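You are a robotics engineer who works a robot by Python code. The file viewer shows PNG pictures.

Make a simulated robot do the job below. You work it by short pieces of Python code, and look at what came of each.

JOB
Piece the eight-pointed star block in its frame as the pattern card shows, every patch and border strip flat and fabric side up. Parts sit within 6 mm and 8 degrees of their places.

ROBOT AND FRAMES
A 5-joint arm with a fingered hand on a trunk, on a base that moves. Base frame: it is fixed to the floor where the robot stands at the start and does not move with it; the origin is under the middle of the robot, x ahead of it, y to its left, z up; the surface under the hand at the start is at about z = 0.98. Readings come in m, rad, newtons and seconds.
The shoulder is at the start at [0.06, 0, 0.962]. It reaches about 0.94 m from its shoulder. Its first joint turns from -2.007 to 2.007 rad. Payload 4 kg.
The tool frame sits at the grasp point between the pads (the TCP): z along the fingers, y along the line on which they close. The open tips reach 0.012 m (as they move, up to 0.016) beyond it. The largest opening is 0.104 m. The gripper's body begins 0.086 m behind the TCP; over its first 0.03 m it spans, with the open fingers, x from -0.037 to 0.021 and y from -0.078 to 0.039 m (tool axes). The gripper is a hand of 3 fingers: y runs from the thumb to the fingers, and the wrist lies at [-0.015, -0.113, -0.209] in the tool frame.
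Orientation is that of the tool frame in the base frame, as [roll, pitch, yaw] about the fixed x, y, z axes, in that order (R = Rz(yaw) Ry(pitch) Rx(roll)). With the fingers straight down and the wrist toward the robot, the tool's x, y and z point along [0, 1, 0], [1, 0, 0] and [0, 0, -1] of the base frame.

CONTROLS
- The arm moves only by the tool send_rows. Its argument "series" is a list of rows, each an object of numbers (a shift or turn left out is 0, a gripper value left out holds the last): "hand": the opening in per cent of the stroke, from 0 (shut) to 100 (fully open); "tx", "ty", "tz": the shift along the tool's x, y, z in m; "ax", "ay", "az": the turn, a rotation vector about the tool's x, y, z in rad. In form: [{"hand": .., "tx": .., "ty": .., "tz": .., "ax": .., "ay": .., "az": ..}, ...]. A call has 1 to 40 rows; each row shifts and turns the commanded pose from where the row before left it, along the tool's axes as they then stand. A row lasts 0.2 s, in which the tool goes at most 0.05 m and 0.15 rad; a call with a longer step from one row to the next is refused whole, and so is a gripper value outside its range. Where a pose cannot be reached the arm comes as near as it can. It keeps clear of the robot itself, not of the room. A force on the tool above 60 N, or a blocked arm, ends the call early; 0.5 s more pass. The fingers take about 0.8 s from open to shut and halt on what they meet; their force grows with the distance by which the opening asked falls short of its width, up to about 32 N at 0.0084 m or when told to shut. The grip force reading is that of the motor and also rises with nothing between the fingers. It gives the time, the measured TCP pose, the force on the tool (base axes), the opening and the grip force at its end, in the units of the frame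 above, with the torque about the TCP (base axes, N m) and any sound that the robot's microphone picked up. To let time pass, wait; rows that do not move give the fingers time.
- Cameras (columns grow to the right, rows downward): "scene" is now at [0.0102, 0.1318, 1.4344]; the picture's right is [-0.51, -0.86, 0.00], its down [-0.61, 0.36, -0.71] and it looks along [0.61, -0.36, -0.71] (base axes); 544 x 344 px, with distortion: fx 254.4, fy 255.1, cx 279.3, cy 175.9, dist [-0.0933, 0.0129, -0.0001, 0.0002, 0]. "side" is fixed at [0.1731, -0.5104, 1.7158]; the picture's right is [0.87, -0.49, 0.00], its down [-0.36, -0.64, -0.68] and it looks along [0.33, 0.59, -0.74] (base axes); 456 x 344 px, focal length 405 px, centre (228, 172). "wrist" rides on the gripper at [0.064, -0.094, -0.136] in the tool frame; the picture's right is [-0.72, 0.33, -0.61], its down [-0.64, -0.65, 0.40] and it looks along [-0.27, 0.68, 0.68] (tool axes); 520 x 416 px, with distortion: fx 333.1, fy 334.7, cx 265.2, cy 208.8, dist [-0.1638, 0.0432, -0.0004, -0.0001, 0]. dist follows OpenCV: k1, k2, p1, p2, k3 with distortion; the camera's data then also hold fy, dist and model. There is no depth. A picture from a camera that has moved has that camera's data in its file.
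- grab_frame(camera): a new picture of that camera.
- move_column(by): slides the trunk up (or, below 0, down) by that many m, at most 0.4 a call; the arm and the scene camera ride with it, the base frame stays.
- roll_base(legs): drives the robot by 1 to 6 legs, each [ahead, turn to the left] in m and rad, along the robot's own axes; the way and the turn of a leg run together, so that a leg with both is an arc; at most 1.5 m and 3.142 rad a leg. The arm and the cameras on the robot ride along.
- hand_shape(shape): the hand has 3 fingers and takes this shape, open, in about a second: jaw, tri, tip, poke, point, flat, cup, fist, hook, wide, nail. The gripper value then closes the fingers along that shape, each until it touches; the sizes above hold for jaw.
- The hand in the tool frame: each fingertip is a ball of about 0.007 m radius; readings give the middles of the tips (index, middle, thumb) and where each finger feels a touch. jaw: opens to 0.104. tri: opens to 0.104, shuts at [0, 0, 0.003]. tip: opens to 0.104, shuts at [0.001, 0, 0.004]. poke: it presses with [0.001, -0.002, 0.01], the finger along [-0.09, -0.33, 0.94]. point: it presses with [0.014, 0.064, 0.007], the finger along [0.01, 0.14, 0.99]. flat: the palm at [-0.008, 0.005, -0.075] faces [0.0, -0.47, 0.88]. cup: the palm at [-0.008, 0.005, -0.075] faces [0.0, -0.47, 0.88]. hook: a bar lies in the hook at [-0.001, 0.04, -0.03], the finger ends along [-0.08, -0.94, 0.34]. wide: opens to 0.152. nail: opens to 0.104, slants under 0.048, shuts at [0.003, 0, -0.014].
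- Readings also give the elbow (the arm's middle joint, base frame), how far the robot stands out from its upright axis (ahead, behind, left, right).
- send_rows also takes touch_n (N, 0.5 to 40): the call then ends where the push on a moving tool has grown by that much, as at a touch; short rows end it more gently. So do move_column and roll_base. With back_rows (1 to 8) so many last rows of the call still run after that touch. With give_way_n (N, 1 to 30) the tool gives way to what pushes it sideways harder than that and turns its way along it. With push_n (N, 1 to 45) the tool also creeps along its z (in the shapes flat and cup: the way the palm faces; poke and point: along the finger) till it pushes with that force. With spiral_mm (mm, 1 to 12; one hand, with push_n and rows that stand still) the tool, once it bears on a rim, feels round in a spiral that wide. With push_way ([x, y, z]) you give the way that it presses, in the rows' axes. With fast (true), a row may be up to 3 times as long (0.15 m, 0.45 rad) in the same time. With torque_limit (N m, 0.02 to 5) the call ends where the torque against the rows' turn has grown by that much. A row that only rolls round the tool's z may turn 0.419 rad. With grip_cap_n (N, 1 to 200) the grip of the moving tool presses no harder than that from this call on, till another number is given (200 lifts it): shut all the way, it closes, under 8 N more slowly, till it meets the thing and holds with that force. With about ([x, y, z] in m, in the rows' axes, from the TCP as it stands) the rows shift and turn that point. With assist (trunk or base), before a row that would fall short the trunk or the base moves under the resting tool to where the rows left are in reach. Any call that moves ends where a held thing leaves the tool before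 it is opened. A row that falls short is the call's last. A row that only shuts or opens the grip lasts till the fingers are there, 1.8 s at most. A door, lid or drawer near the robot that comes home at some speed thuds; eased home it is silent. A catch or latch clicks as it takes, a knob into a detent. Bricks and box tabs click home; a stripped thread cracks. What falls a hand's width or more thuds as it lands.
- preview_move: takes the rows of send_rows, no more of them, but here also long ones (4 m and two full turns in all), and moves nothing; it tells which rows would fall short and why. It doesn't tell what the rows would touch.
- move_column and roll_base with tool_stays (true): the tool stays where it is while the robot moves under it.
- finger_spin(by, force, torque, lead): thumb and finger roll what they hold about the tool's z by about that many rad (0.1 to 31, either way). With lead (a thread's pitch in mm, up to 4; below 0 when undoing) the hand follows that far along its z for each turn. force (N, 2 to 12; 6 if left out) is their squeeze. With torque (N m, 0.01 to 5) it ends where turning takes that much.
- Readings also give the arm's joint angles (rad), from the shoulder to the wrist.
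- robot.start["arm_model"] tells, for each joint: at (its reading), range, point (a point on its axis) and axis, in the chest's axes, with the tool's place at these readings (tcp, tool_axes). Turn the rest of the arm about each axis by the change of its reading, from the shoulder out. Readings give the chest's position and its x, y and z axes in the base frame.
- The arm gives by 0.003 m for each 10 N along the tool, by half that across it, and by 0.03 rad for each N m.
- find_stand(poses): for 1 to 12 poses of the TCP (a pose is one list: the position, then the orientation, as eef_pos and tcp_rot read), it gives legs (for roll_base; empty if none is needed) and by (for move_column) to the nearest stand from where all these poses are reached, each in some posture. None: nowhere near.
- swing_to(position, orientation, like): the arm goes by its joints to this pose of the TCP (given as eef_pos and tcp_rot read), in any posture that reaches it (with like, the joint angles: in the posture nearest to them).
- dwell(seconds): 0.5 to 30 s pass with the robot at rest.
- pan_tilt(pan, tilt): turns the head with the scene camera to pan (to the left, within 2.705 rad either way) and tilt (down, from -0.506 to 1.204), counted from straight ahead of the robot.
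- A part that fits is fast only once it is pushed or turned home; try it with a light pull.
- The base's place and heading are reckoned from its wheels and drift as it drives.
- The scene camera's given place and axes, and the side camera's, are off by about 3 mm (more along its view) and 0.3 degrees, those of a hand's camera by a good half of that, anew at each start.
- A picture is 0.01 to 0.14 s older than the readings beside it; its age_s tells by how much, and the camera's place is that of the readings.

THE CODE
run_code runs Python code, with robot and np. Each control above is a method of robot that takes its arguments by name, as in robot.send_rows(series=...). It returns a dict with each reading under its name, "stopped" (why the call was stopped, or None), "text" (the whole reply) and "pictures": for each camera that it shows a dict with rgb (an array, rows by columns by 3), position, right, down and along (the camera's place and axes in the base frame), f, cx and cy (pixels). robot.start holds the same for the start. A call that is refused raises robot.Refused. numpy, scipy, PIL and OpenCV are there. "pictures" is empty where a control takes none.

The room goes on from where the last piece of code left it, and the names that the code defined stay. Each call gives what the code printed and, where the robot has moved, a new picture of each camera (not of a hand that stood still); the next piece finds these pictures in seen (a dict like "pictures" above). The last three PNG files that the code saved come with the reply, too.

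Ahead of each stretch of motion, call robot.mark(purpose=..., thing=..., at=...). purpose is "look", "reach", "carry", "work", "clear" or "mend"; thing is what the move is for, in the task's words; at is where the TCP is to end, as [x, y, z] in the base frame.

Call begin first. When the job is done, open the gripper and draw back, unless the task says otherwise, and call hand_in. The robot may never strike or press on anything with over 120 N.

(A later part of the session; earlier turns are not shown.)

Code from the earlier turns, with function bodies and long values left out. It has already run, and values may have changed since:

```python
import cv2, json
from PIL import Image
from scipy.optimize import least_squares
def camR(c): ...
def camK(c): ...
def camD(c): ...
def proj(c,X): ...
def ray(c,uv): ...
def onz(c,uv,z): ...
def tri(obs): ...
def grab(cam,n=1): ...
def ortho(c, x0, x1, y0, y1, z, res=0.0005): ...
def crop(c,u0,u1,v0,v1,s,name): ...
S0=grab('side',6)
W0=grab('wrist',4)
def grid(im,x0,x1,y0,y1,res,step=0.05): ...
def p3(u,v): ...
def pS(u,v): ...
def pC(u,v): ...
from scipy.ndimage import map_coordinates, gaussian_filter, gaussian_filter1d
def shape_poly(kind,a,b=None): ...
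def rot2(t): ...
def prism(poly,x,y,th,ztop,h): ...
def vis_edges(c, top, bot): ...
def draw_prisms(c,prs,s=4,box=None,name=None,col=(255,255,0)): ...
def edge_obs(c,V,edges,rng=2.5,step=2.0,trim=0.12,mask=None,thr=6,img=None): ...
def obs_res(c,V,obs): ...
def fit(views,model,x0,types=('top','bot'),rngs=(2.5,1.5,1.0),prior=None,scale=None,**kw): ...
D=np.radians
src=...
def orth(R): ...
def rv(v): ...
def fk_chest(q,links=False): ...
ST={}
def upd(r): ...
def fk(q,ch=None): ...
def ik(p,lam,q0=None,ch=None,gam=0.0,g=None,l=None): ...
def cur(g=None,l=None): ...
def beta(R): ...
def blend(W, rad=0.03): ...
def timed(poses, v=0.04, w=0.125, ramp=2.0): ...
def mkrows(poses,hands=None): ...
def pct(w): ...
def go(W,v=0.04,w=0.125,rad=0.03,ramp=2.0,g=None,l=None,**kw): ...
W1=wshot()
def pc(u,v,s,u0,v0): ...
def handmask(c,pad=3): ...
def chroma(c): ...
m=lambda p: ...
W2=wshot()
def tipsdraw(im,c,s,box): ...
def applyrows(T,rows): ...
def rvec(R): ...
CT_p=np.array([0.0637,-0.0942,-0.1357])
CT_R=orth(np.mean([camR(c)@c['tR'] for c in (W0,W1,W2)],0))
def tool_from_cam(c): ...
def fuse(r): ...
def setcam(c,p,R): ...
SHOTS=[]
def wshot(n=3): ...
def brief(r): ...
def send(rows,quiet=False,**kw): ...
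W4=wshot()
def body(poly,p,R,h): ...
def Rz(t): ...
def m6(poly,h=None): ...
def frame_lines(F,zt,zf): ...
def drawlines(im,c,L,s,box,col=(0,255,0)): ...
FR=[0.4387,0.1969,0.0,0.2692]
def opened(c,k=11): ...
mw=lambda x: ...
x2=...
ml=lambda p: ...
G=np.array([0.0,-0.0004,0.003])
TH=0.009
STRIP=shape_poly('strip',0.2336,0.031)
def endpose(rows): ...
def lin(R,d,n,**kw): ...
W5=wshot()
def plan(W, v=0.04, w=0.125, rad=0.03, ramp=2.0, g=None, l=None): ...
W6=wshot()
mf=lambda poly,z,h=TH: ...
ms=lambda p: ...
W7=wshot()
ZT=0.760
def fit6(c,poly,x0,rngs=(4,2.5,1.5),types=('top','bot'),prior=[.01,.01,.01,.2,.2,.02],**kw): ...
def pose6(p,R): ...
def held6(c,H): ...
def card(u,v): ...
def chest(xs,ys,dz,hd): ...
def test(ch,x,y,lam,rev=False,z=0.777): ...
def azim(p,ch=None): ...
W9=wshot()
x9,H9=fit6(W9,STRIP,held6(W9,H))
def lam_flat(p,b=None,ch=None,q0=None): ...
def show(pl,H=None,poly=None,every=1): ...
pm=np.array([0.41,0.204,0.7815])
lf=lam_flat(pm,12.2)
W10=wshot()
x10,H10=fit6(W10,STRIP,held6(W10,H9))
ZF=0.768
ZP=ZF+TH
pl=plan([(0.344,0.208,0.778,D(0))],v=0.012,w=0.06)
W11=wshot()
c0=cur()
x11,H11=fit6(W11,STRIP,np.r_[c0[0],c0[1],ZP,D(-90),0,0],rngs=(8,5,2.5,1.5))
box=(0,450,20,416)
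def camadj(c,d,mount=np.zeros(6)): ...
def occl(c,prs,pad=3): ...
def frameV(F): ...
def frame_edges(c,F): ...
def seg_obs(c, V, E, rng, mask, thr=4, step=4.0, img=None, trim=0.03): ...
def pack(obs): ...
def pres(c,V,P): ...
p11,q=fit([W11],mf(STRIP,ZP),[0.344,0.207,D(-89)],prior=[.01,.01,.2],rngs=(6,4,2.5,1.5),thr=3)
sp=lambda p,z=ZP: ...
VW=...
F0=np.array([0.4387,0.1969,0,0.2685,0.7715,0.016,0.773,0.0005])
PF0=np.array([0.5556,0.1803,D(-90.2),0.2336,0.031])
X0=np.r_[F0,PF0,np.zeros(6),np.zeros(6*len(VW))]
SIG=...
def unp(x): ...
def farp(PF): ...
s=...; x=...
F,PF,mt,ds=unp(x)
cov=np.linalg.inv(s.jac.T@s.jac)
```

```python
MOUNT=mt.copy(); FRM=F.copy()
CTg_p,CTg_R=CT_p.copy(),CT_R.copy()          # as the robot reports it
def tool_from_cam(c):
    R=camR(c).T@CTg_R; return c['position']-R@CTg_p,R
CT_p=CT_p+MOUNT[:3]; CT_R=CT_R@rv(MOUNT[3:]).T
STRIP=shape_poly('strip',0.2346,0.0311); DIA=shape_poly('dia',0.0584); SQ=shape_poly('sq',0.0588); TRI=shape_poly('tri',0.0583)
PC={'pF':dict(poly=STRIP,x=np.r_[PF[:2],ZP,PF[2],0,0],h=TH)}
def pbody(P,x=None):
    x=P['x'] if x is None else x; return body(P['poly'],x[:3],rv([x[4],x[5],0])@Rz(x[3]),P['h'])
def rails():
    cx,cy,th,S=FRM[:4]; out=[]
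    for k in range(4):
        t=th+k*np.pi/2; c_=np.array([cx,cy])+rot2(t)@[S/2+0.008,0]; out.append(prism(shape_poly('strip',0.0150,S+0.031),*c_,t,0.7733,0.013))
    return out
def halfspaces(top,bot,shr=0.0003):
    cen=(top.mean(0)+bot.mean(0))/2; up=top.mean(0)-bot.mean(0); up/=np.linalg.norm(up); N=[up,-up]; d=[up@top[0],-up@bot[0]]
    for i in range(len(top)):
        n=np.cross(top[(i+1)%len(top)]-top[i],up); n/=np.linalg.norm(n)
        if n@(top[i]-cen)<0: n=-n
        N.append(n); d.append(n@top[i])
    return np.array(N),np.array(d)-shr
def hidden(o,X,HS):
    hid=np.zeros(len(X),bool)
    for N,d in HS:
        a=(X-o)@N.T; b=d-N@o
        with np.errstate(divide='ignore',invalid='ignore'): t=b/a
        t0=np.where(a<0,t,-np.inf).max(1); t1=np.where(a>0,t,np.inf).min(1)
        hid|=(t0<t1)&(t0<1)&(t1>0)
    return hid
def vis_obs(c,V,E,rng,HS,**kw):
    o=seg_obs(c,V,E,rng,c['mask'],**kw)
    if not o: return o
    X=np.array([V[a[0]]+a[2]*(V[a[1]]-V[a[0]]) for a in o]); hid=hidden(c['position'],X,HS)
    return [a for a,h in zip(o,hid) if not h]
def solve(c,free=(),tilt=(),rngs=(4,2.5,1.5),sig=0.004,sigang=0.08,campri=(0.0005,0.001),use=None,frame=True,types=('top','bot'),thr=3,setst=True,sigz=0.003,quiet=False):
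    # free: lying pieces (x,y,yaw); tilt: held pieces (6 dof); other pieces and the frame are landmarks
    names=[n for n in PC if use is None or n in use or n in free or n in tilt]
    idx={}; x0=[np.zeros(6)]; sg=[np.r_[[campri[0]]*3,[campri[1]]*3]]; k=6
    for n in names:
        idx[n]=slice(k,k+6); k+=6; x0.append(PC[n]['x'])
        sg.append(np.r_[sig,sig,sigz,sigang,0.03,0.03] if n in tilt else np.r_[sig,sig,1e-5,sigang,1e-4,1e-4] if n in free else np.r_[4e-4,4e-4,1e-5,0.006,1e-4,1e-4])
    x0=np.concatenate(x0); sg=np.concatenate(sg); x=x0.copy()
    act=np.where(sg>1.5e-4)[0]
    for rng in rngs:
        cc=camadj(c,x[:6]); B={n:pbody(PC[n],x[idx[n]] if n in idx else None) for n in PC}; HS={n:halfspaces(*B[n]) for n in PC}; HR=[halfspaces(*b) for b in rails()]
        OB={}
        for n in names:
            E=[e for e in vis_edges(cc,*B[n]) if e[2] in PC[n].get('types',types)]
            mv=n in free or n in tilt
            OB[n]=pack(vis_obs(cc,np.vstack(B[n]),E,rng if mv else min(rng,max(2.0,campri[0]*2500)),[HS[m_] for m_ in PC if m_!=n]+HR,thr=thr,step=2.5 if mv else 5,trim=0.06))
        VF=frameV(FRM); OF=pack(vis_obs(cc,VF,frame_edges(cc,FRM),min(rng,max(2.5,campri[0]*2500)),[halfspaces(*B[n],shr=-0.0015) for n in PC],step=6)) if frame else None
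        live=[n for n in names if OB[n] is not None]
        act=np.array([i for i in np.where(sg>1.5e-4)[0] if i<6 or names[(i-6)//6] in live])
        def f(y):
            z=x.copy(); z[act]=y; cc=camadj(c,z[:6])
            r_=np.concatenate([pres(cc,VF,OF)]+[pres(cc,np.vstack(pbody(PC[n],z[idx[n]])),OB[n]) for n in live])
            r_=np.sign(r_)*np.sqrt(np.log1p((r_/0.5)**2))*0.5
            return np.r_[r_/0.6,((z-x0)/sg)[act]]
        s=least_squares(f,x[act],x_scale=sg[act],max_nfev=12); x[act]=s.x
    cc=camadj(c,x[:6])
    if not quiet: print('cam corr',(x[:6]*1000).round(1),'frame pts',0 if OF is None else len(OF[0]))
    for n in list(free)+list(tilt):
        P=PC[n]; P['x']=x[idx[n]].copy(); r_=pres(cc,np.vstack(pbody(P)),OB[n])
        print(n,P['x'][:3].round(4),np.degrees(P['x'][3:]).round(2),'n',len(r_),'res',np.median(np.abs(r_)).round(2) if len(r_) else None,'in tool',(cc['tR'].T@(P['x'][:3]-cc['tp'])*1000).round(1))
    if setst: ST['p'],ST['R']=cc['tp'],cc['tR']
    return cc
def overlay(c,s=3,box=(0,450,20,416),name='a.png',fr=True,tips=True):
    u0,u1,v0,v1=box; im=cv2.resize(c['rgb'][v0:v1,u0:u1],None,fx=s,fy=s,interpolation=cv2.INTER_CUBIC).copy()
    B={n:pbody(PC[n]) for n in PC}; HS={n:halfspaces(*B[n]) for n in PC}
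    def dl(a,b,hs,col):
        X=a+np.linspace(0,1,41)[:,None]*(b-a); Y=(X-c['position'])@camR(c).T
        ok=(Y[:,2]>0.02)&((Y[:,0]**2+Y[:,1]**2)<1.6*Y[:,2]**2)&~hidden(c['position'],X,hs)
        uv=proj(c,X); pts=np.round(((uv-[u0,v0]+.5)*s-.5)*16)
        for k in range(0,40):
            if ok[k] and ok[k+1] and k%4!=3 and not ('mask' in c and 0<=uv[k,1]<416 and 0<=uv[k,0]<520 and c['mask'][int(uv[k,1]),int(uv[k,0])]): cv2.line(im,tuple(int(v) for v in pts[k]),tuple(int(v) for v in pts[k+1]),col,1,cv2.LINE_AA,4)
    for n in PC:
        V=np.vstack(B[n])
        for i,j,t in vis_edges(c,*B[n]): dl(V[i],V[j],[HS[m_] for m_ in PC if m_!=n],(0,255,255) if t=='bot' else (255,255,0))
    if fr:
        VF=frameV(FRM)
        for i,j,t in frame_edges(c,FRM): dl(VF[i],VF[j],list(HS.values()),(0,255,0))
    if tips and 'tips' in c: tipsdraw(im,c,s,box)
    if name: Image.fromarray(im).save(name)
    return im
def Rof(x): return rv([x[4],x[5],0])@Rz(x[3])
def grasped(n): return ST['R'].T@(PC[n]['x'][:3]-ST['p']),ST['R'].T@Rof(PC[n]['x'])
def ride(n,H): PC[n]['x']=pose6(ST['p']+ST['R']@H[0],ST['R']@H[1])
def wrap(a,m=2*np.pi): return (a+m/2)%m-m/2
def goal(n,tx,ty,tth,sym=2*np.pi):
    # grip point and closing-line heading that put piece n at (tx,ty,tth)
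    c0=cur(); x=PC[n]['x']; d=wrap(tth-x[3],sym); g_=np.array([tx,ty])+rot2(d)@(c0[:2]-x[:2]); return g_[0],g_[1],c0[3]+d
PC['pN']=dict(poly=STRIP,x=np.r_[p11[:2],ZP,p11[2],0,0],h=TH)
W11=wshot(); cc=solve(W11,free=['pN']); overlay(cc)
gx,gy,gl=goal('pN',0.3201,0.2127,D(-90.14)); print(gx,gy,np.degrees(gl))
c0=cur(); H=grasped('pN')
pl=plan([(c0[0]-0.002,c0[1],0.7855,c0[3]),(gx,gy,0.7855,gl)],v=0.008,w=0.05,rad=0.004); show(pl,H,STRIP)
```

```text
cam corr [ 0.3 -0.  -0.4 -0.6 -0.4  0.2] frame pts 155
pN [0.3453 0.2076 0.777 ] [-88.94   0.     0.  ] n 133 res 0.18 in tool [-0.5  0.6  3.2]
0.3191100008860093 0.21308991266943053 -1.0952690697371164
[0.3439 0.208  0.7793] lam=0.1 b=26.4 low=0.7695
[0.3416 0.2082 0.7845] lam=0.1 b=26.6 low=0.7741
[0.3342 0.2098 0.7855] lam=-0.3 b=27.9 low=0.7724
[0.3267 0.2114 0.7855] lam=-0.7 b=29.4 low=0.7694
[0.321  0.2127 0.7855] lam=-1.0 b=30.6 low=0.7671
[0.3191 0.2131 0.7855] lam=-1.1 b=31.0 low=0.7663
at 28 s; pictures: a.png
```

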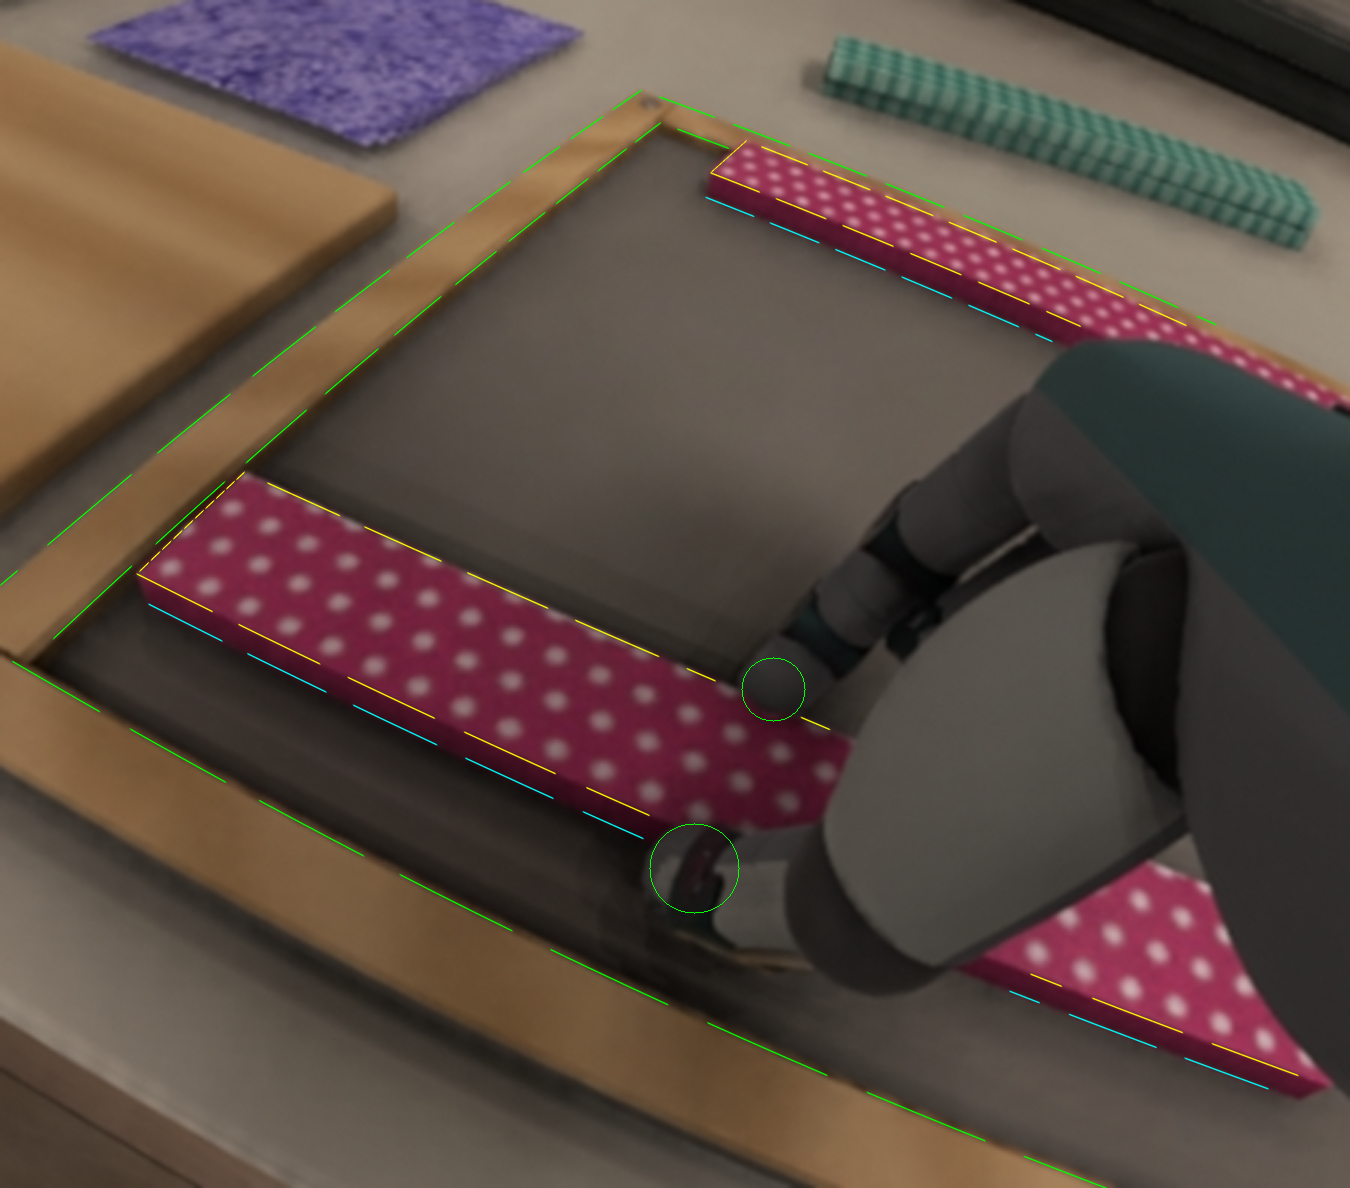

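```python
gx,gy,gl=goal('pN',0.3203,0.2110,D(-90.14))
pl=plan([(c0[0]-0.002,c0[1],0.7877,c0[3]),(gx,gy,0.7877,gl)],v=0.008,w=0.05,rad=0.004)
r=send(pl['rows']); ride('pN',H)
cc=solve(wshot(),tilt=['pN'],rngs=(6,4,2.5,1.5)); overlay(cc)
print(pbody(PC['pN'])[1].round(4))
```

```text
t=29.9 stop=None G=[0.3182 0.2118 0.7871] lam=-1.34 gam=0.10 beta=31.0 F=[0.5, -0.6, -0.8] gap=0.0264 gf=6.1 idx=[0.0004 0.0198 0.004 ] th=[-0.001  -0.022   0.0024] chestz=1.2103
    {'touch': [[0.0002, 0.0153, 0.0035], None, [0.0004, -0.0167, 0.0035]]}
cam corr [-0.6 -0.3  0.1 -0.1 -0.9 -0.4] frame pts 125
pN [0.3167 0.2097 0.7892] [-90.09   4.04  -0.82] n 122 res 0.12 in tool [-0.6 -1.3  0.4]
[[0.3323 0.0933 0.7721]
 [0.3325 0.3273 0.7887]
 [0.3014 0.3273 0.7882]
 [0.3012 0.0933 0.7717]]
at 30 s; pictures: scene, wrist, side, a.png
```

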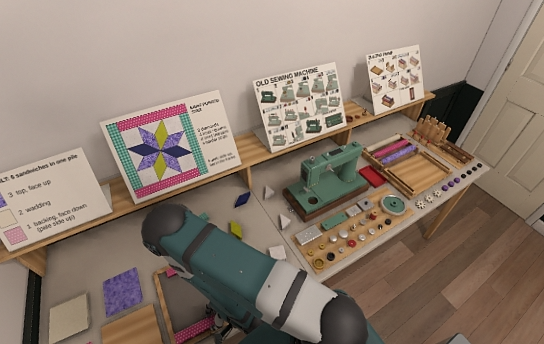

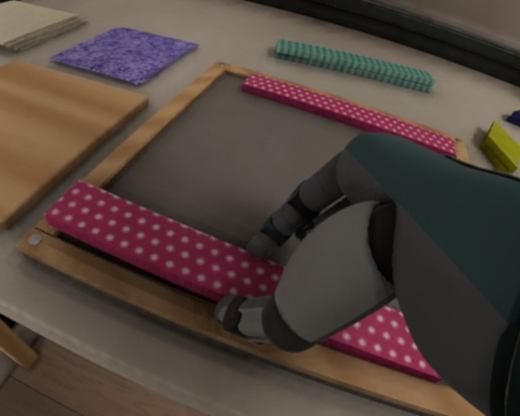

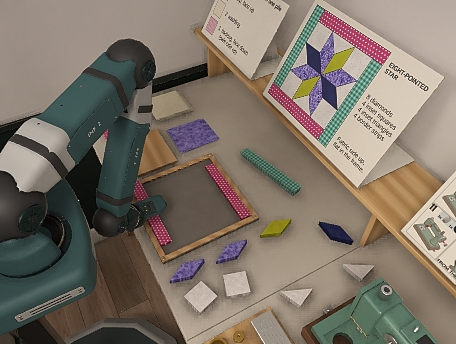

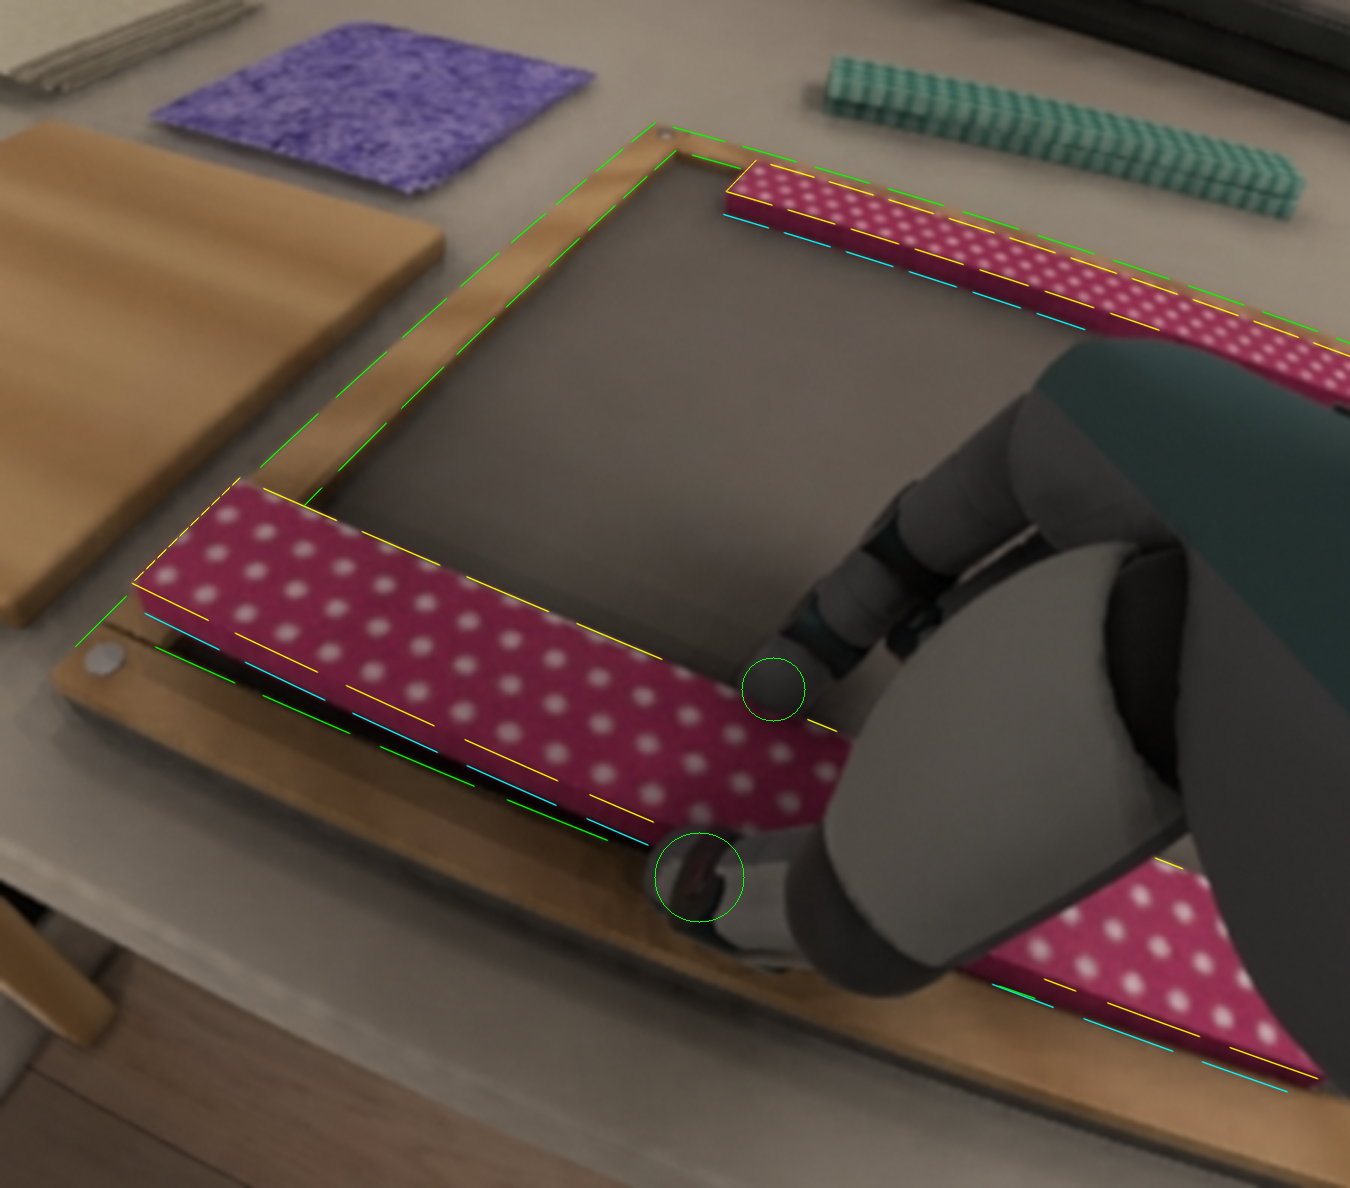

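```python
ride('pN',H); cc=solve(SHOTS[-1],tilt=['pN'],rngs=(4,2.5,1.5),sigz=0.0002)
print(pbody(PC['pN'])[1].round(4)); print('walls',frameV(FRM)[:4].round(4))
overlay(cc,s=4,box=(0,450,150,416))
```

```text
cam corr [-0.4 -0.2 -0.  -0.3 -1.  -0. ] frame pts 129
pN [0.3181 0.2098 0.7869] [-89.43   5.21  -1.63] n 116 res 0.15 in tool [-1.7 -0.1  2.2]
[[0.3352 0.0939 0.7678]
 [0.3326 0.3275 0.789 ]
 [0.3015 0.3272 0.7881]
 [0.3041 0.0936 0.7668]]
walls [[0.573  0.3302 0.772 ]
 [0.3042 0.3308 0.772 ]
 [0.3035 0.062  0.772 ]
 [0.5723 0.0614 0.772 ]]
at 30 s; pictures: a.png
```

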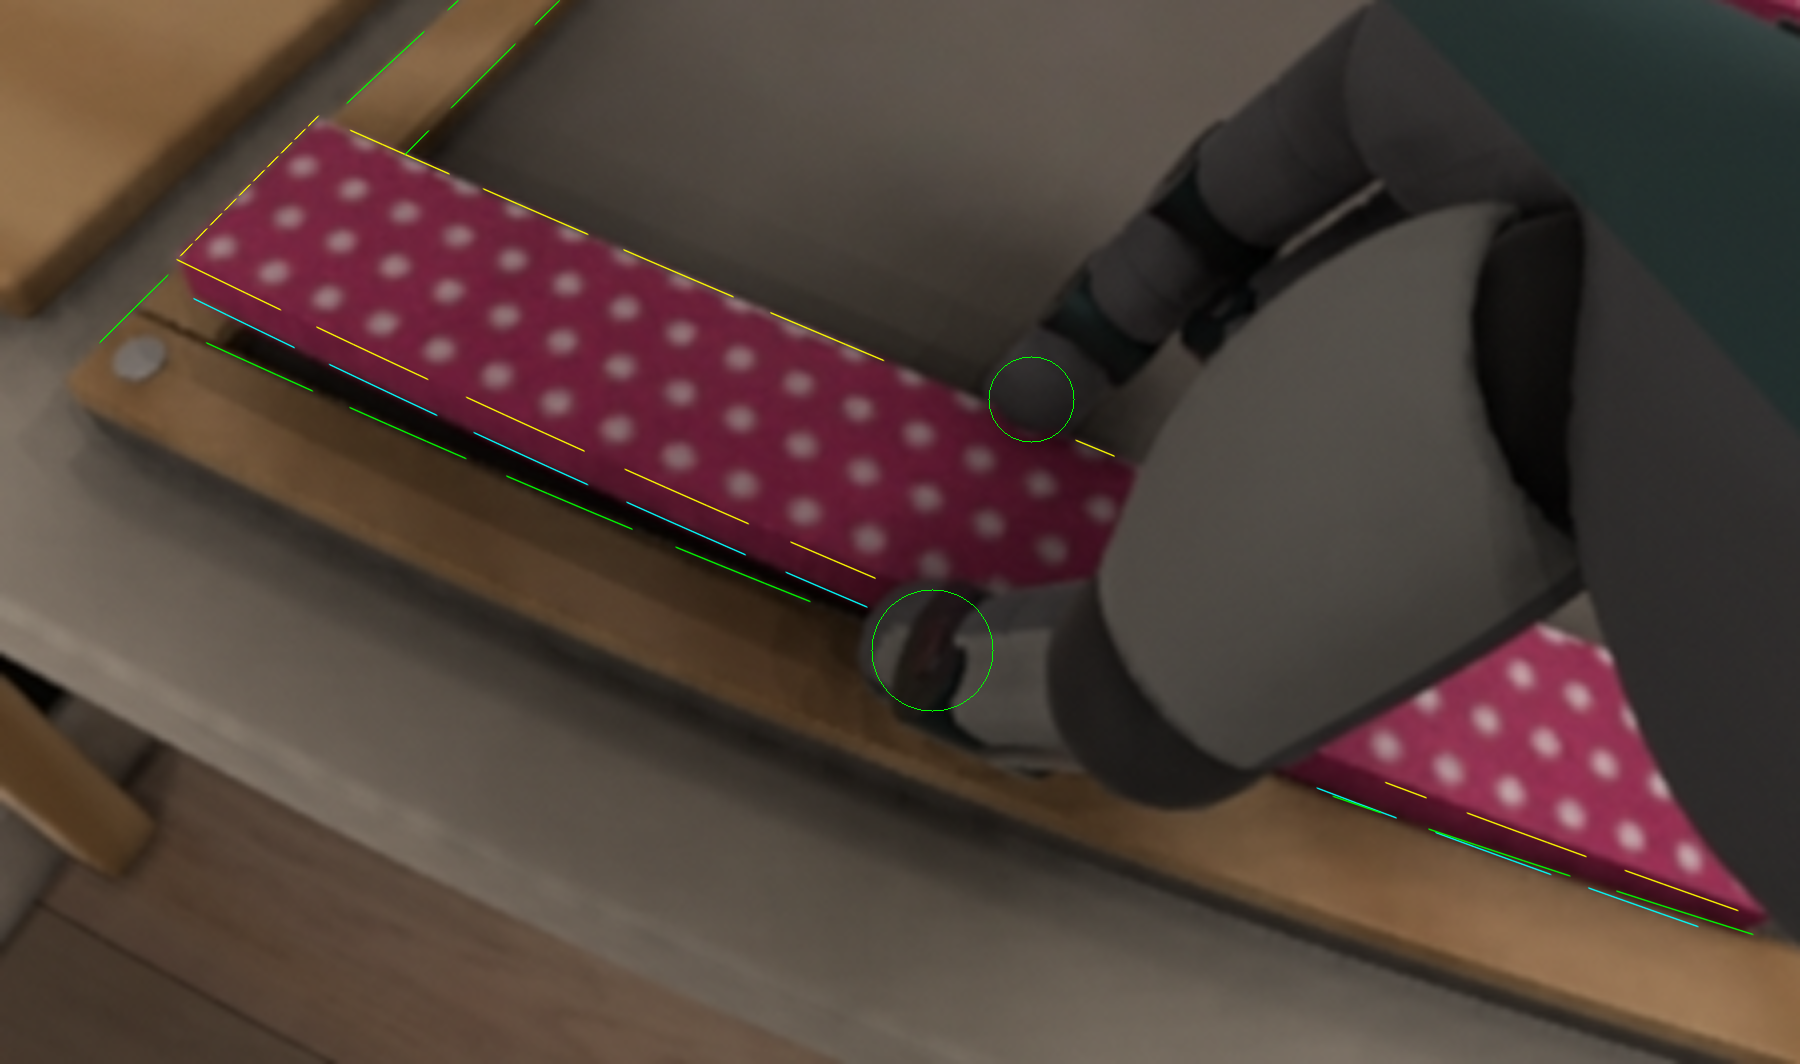

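```python
H=grasped('pN'); gx,gy,gl=goal('pN',0.3205,0.2108,D(-90.2)); print(gx,gy,np.degrees(gl))
r=go([(gx,gy,0.7878,gl)],v=0.002,w=0.02,ramp=1); ride('pN',H)
cc=solve(wshot(),tilt=['pN'],rngs=(4,2.5,1.5),sigz=0.0002)
print(pbody(PC['pN'])[1].round(4))
overlay(cc,s=3,box=(0,450,150,416))
```

```text
0.3202545392517588 0.21263918074146387 -2.1135739220527574
t=30.7 stop=None G=[0.3202 0.2118 0.7873] lam=-1.96 gam=-0.03 beta=31.5 F=[0.0, 0.9, -0.6] gap=0.0264 gf=6.1 idx=[0.0004 0.0198 0.004 ] th=[ 0.0006 -0.0229  0.0026] chestz=1.2103
    {'touch': [[0.0003, 0.0152, 0.0038], None, [0.0001, -0.0163, 0.0028]]}
cam corr [-0.7  0.5  0.1  0.5 -0.7 -0.2] frame pts 122
pN [0.3198 0.2106 0.7872] [-90.54   5.15  -1.61] n 117 res 0.1 in tool [-1.5 -0.1  2.3]
[[0.3347 0.0944 0.7681]
 [0.3366 0.3281 0.7892]
 [0.3055 0.3284 0.7883]
 [0.3036 0.0948 0.7672]]
at 31 s; pictures: scene, wrist, side, a.png
```

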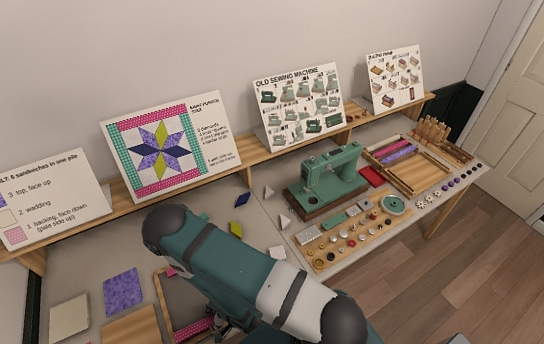

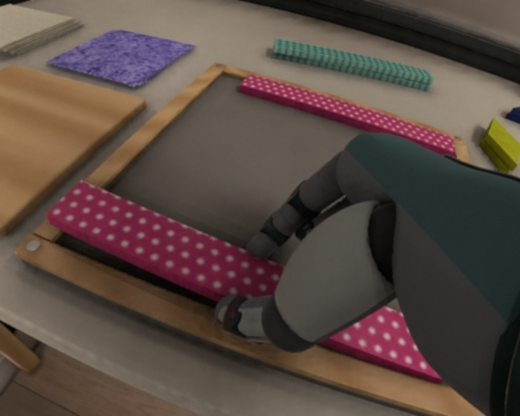

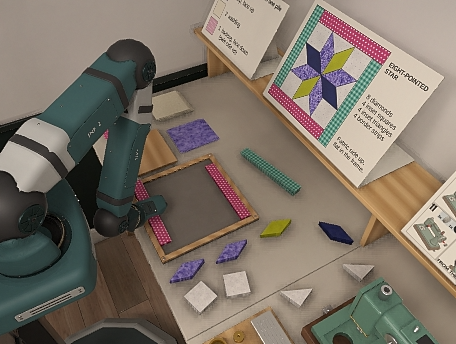

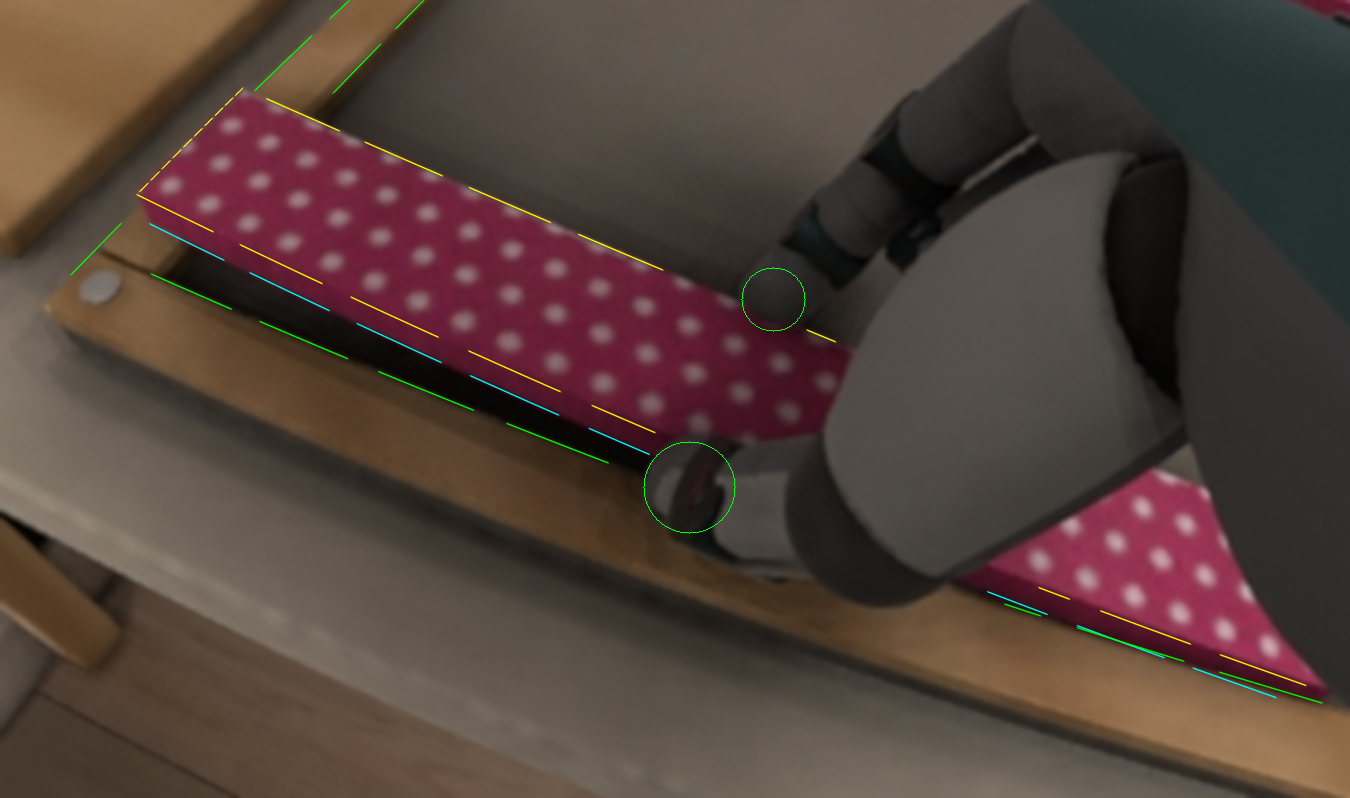

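```python
robot.mark(purpose='clear',thing='second pink border strip',at=[0.32,0.212,0.81])
r=send([{'hand':38}])
PC['pN']['x']=np.r_[0.32,0.212,ZP,D(-90.4),0,0]
cc=solve(wshot(),free=['pN'],rngs=(4,2.5,1.5))
print(pbody(PC['pN'])[1].round(4))
overlay(cc,s=3,box=(0,450,150,416))
```

```text
t=32.1 stop=None G=[0.3202 0.2118 0.7874] lam=-1.96 gam=-0.03 beta=31.5 F=[0.5, 0.8, 0.3] gap=0.0391 gf=0.1 idx=[-0.0003  0.0263  0.0038] th=[-0.0001 -0.028   0.0034] chestz=1.2103
    {'mean force': [-0.01, 0.08, 0.06]}
cam corr [ 0.3  0.9 -0.4  0.3 -0.7 -0.3] frame pts 153
pN [0.321  0.2121 0.777 ] [-90.17   0.     0.  ] n 122 res 0.3 in tool [-5.7  0.2 11.2]
[[0.3362 0.0948 0.768 ]
 [0.3369 0.3294 0.768 ]
 [0.3058 0.3295 0.768 ]
 [0.3051 0.0949 0.768 ]]
at 32 s; pictures: scene, wrist, side, a.png
```

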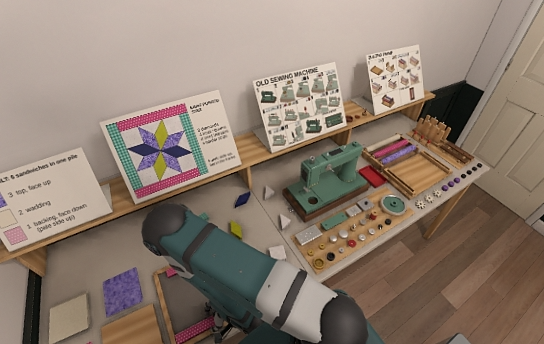

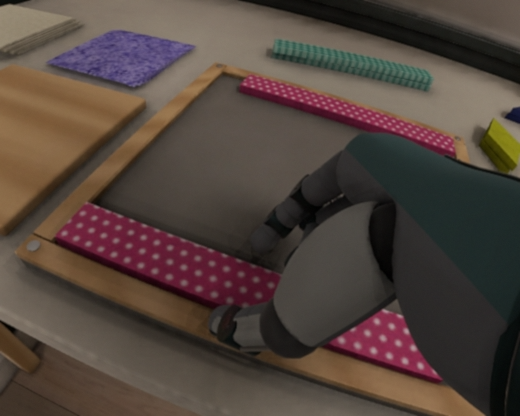

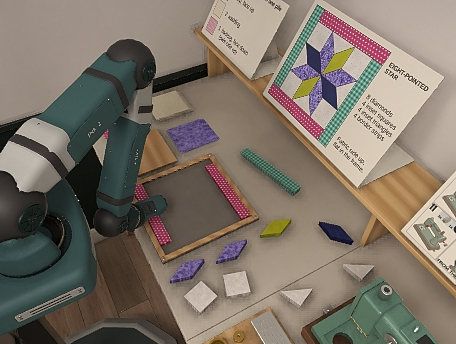

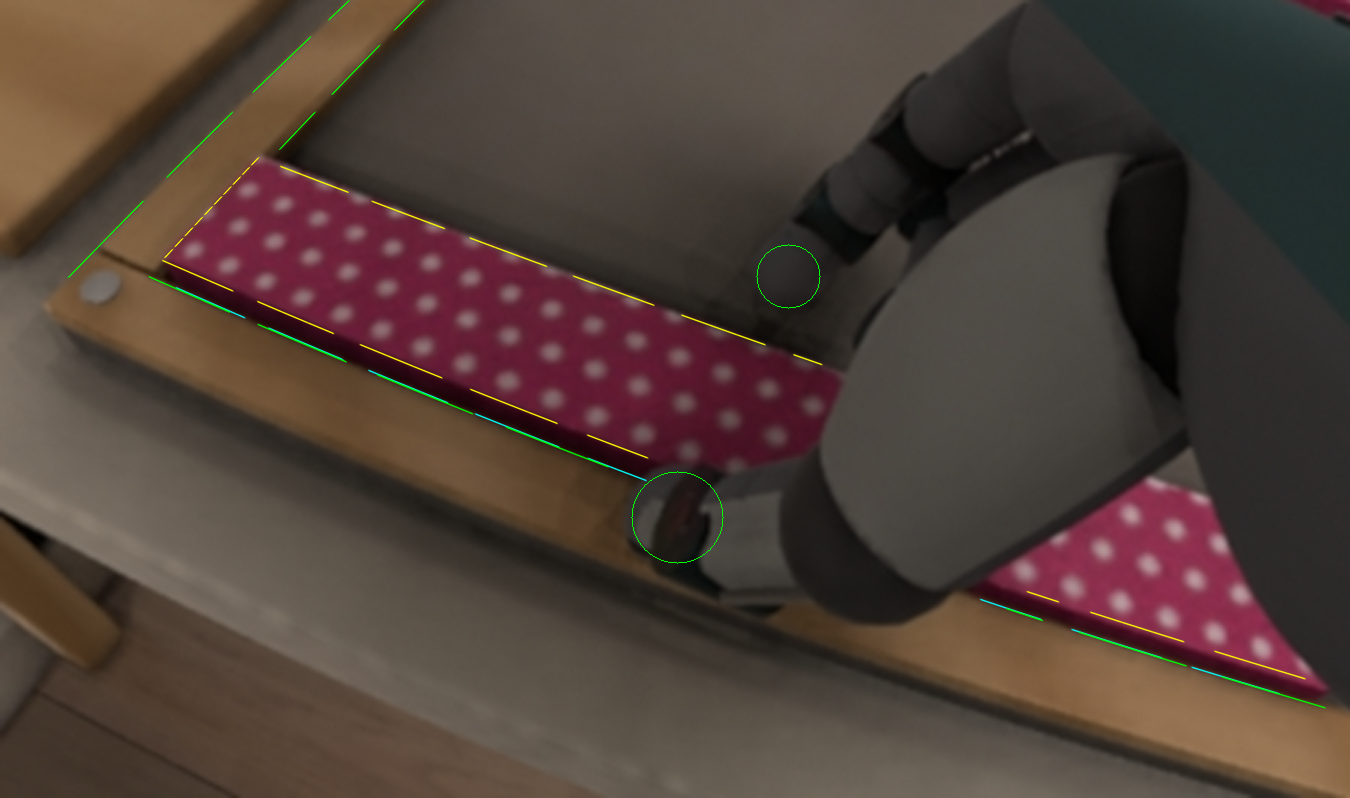

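```python
PC['pN']['types']=('top',); PC['pN']['x'][0]=0.3205
cc=solve(SHOTS[-1],free=['pN'],rngs=(2.5,1.5))
def ony(c,y,x0,x1,z0,z1,res=0.0005):
    X,Z=np.meshgrid(np.arange(x0,x1,res),np.arange(z1,z0,-res)); uv=proj(c,np.stack([X.ravel(),np.full(X.size,y),Z.ravel()],1)).reshape(X.shape+(2,)).astype(np.float32)
    im=cv2.remap(c['rgb'],uv[...,0],uv[...,1],cv2.INTER_CUBIC).copy()
    for x in np.arange(x0,x1,0.05): cv2.line(im,(int((x-x0)/res),0),(int((x-x0)/res),2000),(255,255,0),1); cv2.putText(im,f'{x-0.6833:.2f}',(int((x-x0)/res)+2,12),0,0.45,(255,255,0),1)
    for z in np.arange(z0,z1,0.05): cv2.line(im,(0,int((z1-z)/res)),(2000,int((z1-z)/res)),(255,255,0),1); cv2.putText(im,f'{z-1.0202:.2f}',(2,int((z1-z)/res)-2),0,0.45,(255,255,0),1)
    return im
a=ony(S0,0.003,0.4833,0.7833,0.9702,1.3202)
Image.fromarray(a).save('a.png')
# shelf front face in W0/W1/W6: its two edges on the plane x=0.73
def onx(c,uv,x):
    d=ray(c,uv); t=(x-c['position'][0])/d[:,0]; return c['position']+d*t[:,None]
print(onx(W1,[p3(1250,0),p3(1560,270),p3(1390,0),p3(1560,140)],0.73).round(3))
print(onx(W0,[p3(0,80),p3(838,822),p3(0,45),p3(850,795)],0.73).round(3))
# sources in the wrist camera's frame
for k,(kind,x,y,th) in list(src.items())[:8]:
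    poly={'dia':DIA,'sq':SQ,'tri':TRI}[kind]
    p,q=fit([S0],lambda p:prism(poly*0.99,p[0],p[1],p[2],0.787,0.0175),[x,y,th],types=('top','inner') if kind!='dia' else ('top','bot','inner'),prior=[.01,.01,.2],step=1.0)
    X=onz(S0,proj(S0,[p[0],p[1],0.787]),0.778)[0]; src[k]=(kind,*p); 
    print(k,X.round(4),np.degrees(p[2]).round(1))
print('screws by side',onz(S0,[pS(812,486),pS(262,746),pS(44,316),pS(538,123)],0.7745).round(4)); sq=np.array([[1,-1],[-1,-1],[-1,1],[1,1]]); print(sq*(FRM[3]/2+0.008)@rot2(FRM[2]).T+FRM[:2])
```

```text
cam corr [ 0.1  0.5  0.   0.7  0.2 -0.1] frame pts 153
pN [0.3211 0.2122 0.777 ] [-90.54   0.     0.  ] n 73 res 0.08 in tool [-5.5  0.5 11.8]
[[0.73  0.206 0.965]
 [0.73  0.133 0.966]
 [0.73  0.189 0.978]
 [0.73  0.151 0.98 ]]
[[ 0.73   0.224  0.979]
 [ 0.73  -0.023  0.974]
 [ 0.73   0.224  0.988]
 [ 0.73  -0.017  0.985]]
green [ 0.6083 -0.0053  0.778 ] 1.7
purA [ 0.4626 -0.0104  0.778 ] 9.7
purB [ 0.3338 -0.0044  0.778 ] 7.8
navy [ 0.7448 -0.0986  0.778 ] 112.2
sqA [ 0.4248 -0.1001  0.778 ] -18.0
sqB [ 0.3311 -0.0869  0.778 ] 16.8
tri1 [ 0.5413 -0.2008  0.778 ] -113.3
tri2 [ 0.7218 -0.2215  0.778 ] -121.3
screws by side [[0.5777 0.0567 0.7745]
 [0.2925 0.0543 0.7745]
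 [0.2929 0.3376 0.7745]
 [0.5758 0.3382 0.7745]]
[[0.58030065 0.05336196]
 [0.29549588 0.05404306]
 [0.29617697 0.33884783]
 [0.58098174 0.33816673]]
at 32 s; pictures: a.png
```

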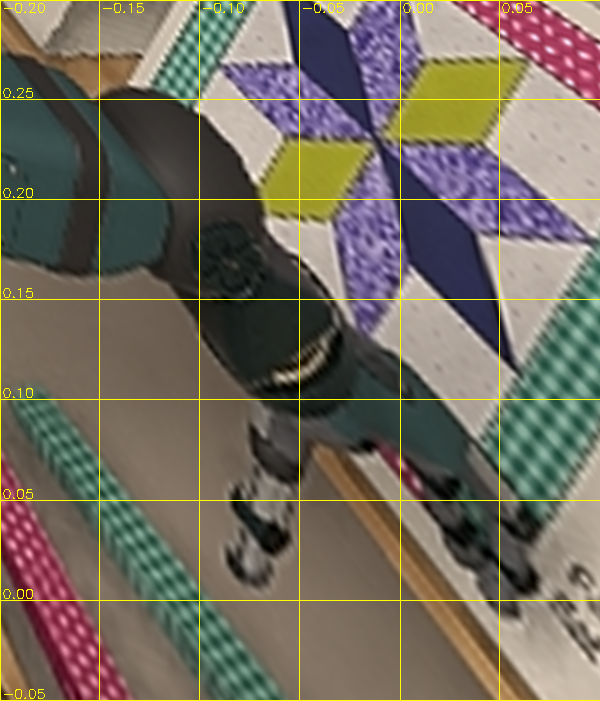

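```python
ZS=ZT+2*TH; ZL=ZT+TH
for k in ['green','purA','purB','navy','sqA','sqB','tri1','tri2']:
    kind,x,y,th=src[k]; poly={'dia':DIA,'sq':SQ,'tri':TRI}[kind]
    X=onz(S0,proj(S0,[x,y,0.787]),0.778)[0]+[0.0035,-0.0005,0]
    PC[k+'_t']=dict(poly=poly,x=np.r_[X[:2],ZS,th,0,0],h=TH); PC[k+'_l']=dict(poly=poly,x=np.r_[X[:2],ZL,th,0,0],h=TH)
for s_,z in (('_t',ZS),('_l',ZL)): PC['teal'+s_]=dict(poly=STRIP,x=np.r_[0.718,0.189,z,D(-77),0,0],h=TH)
LM=['pF','pN']
robot.mark(purpose='reach',thing='navy diamonds',at=[0.748,-0.099,0.77])
c0=cur()
pl=plan([(c0[0]+0.004,c0[1],0.825,c0[3]),(0.66,-0.05,0.825,D(0),54),(0.745,-0.099,0.80,D(-0.3))],v=0.045,rad=[0.02,0.04]); print(len(pl['rows']))
r=send(pl['rows'])
cc=solve(wshot(),free=['navy_t','navy_l'],use=[],frame=False,rngs=(8,5,2.5,1.5))
overlay(cc,s=4,box=(100,420,130,416))
```

```text
15
t=35.6 stop=None G=[ 0.7465 -0.0988  0.7984] lam=-0.41 gam=-0.34 beta=-6.3 F=[0.9, -0.1, 0.1] gap=0.055 gf=0.0 idx=[0.0002 0.0353 0.0042] th=[ 0.0003 -0.0361  0.0029] chestz=1.2103
cam corr [ 0.   0.1  0.1 -0.1  0.   0. ] frame pts 0
navy_t [ 0.7483 -0.103   0.778 ] [113.05   0.     0.  ] n 53 res 0.15 in tool [-2.   1.5 23.8]
navy_l [ 0.7476 -0.1019  0.769 ] [110.91   0.     0.  ] n 49 res 0.08 in tool [ 0.1  0.9 32.6]
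at 36 s; pictures: scene, wrist, side, a.png
```

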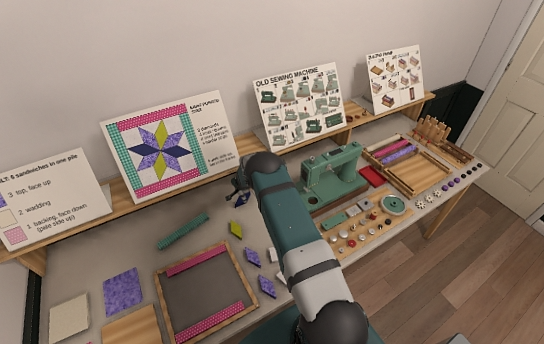

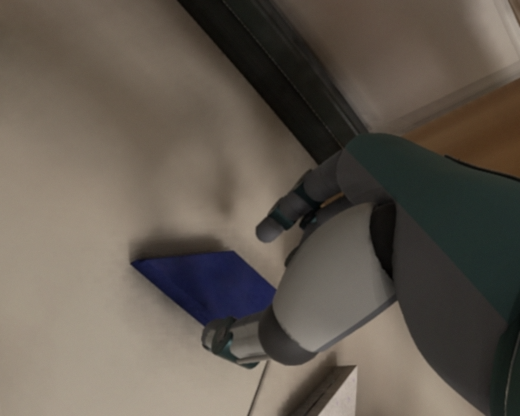

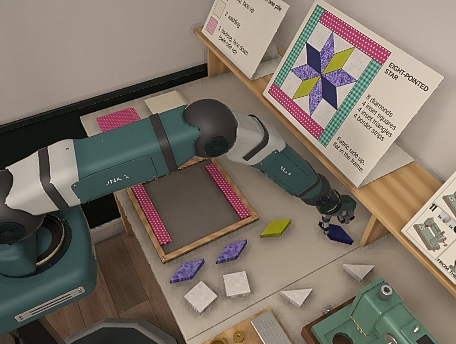

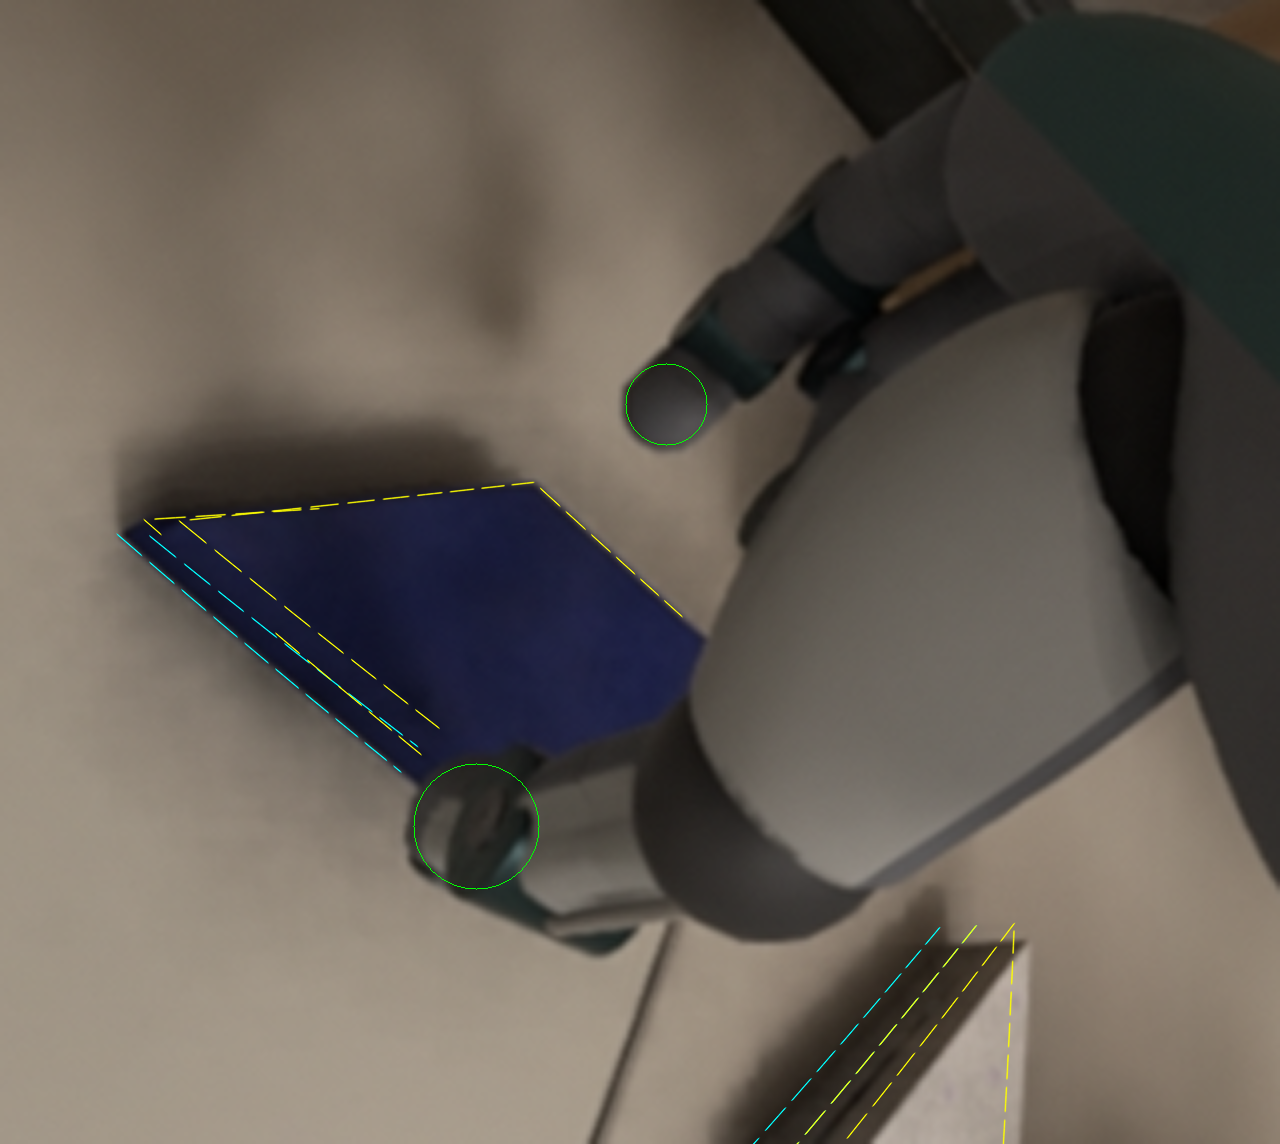

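```python
pl=plan([(0.748,-0.1025,0.790,D(-0.5)),(0.748,-0.1025,0.7706,D(-0.5))],v=0.012,rad=0.005,ramp=1.5)
r=send(pl['rows']+[{'hand':0}],grip_cap_n=5)
cc=solve(wshot(),free=['navy_t','navy_l'],use=[],frame=False,rngs=(4,2.5,1.5))
overlay(cc,s=4,box=(100,420,130,416))
pl=plan([(0.70,-0.108,0.7706,D(-10)),(0.63,-0.115,0.7706,D(-46))],v=0.02,w=0.1); show(pl,every=3); print(len(pl['rows']))
```

```text
t=38.1 stop=None G=[ 0.7473 -0.1035  0.7695] lam=-0.44 gam=0.18 beta=-6.6 F=[-0.3, -0.2, 0.1] gap=0.034 gf=5.0 idx=[-0.0001  0.0235  0.0038] th=[-0.0004 -0.0273  0.0029] chestz=1.2103
    {'touch': [[-0.0002, 0.0201, 0.0045], None, [0.0, -0.0215, 0.0029]]}
cam corr [ 0.  -0.  -0.1 -0.   0.  -0. ] frame pts 0
navy_t [ 0.7482 -0.1023  0.778 ] [112.73   0.     0.  ] n 35 res 0.1 in tool [ 0.3  0.4 -5.6]
navy_l [ 0.7473 -0.0994  0.769 ] [111.34   0.     0.  ] n 45 res 0.07 in tool [ 4.2 -0.5  3. ]
[ 0.7427 -0.104   0.7696] lam=-1.4 b=-6.0
[ 0.6963 -0.1084  0.7705] lam=-12.6 b=1.2
[ 0.6694 -0.1111  0.7706] lam=-25.7 b=10.2
[ 0.645  -0.1135  0.7706] lam=-38.3 b=19.9
[ 0.63   -0.115   0.7706] lam=-46.0 b=27.1
13
at 38 s; pictures: scene, wrist, side, a.png
```

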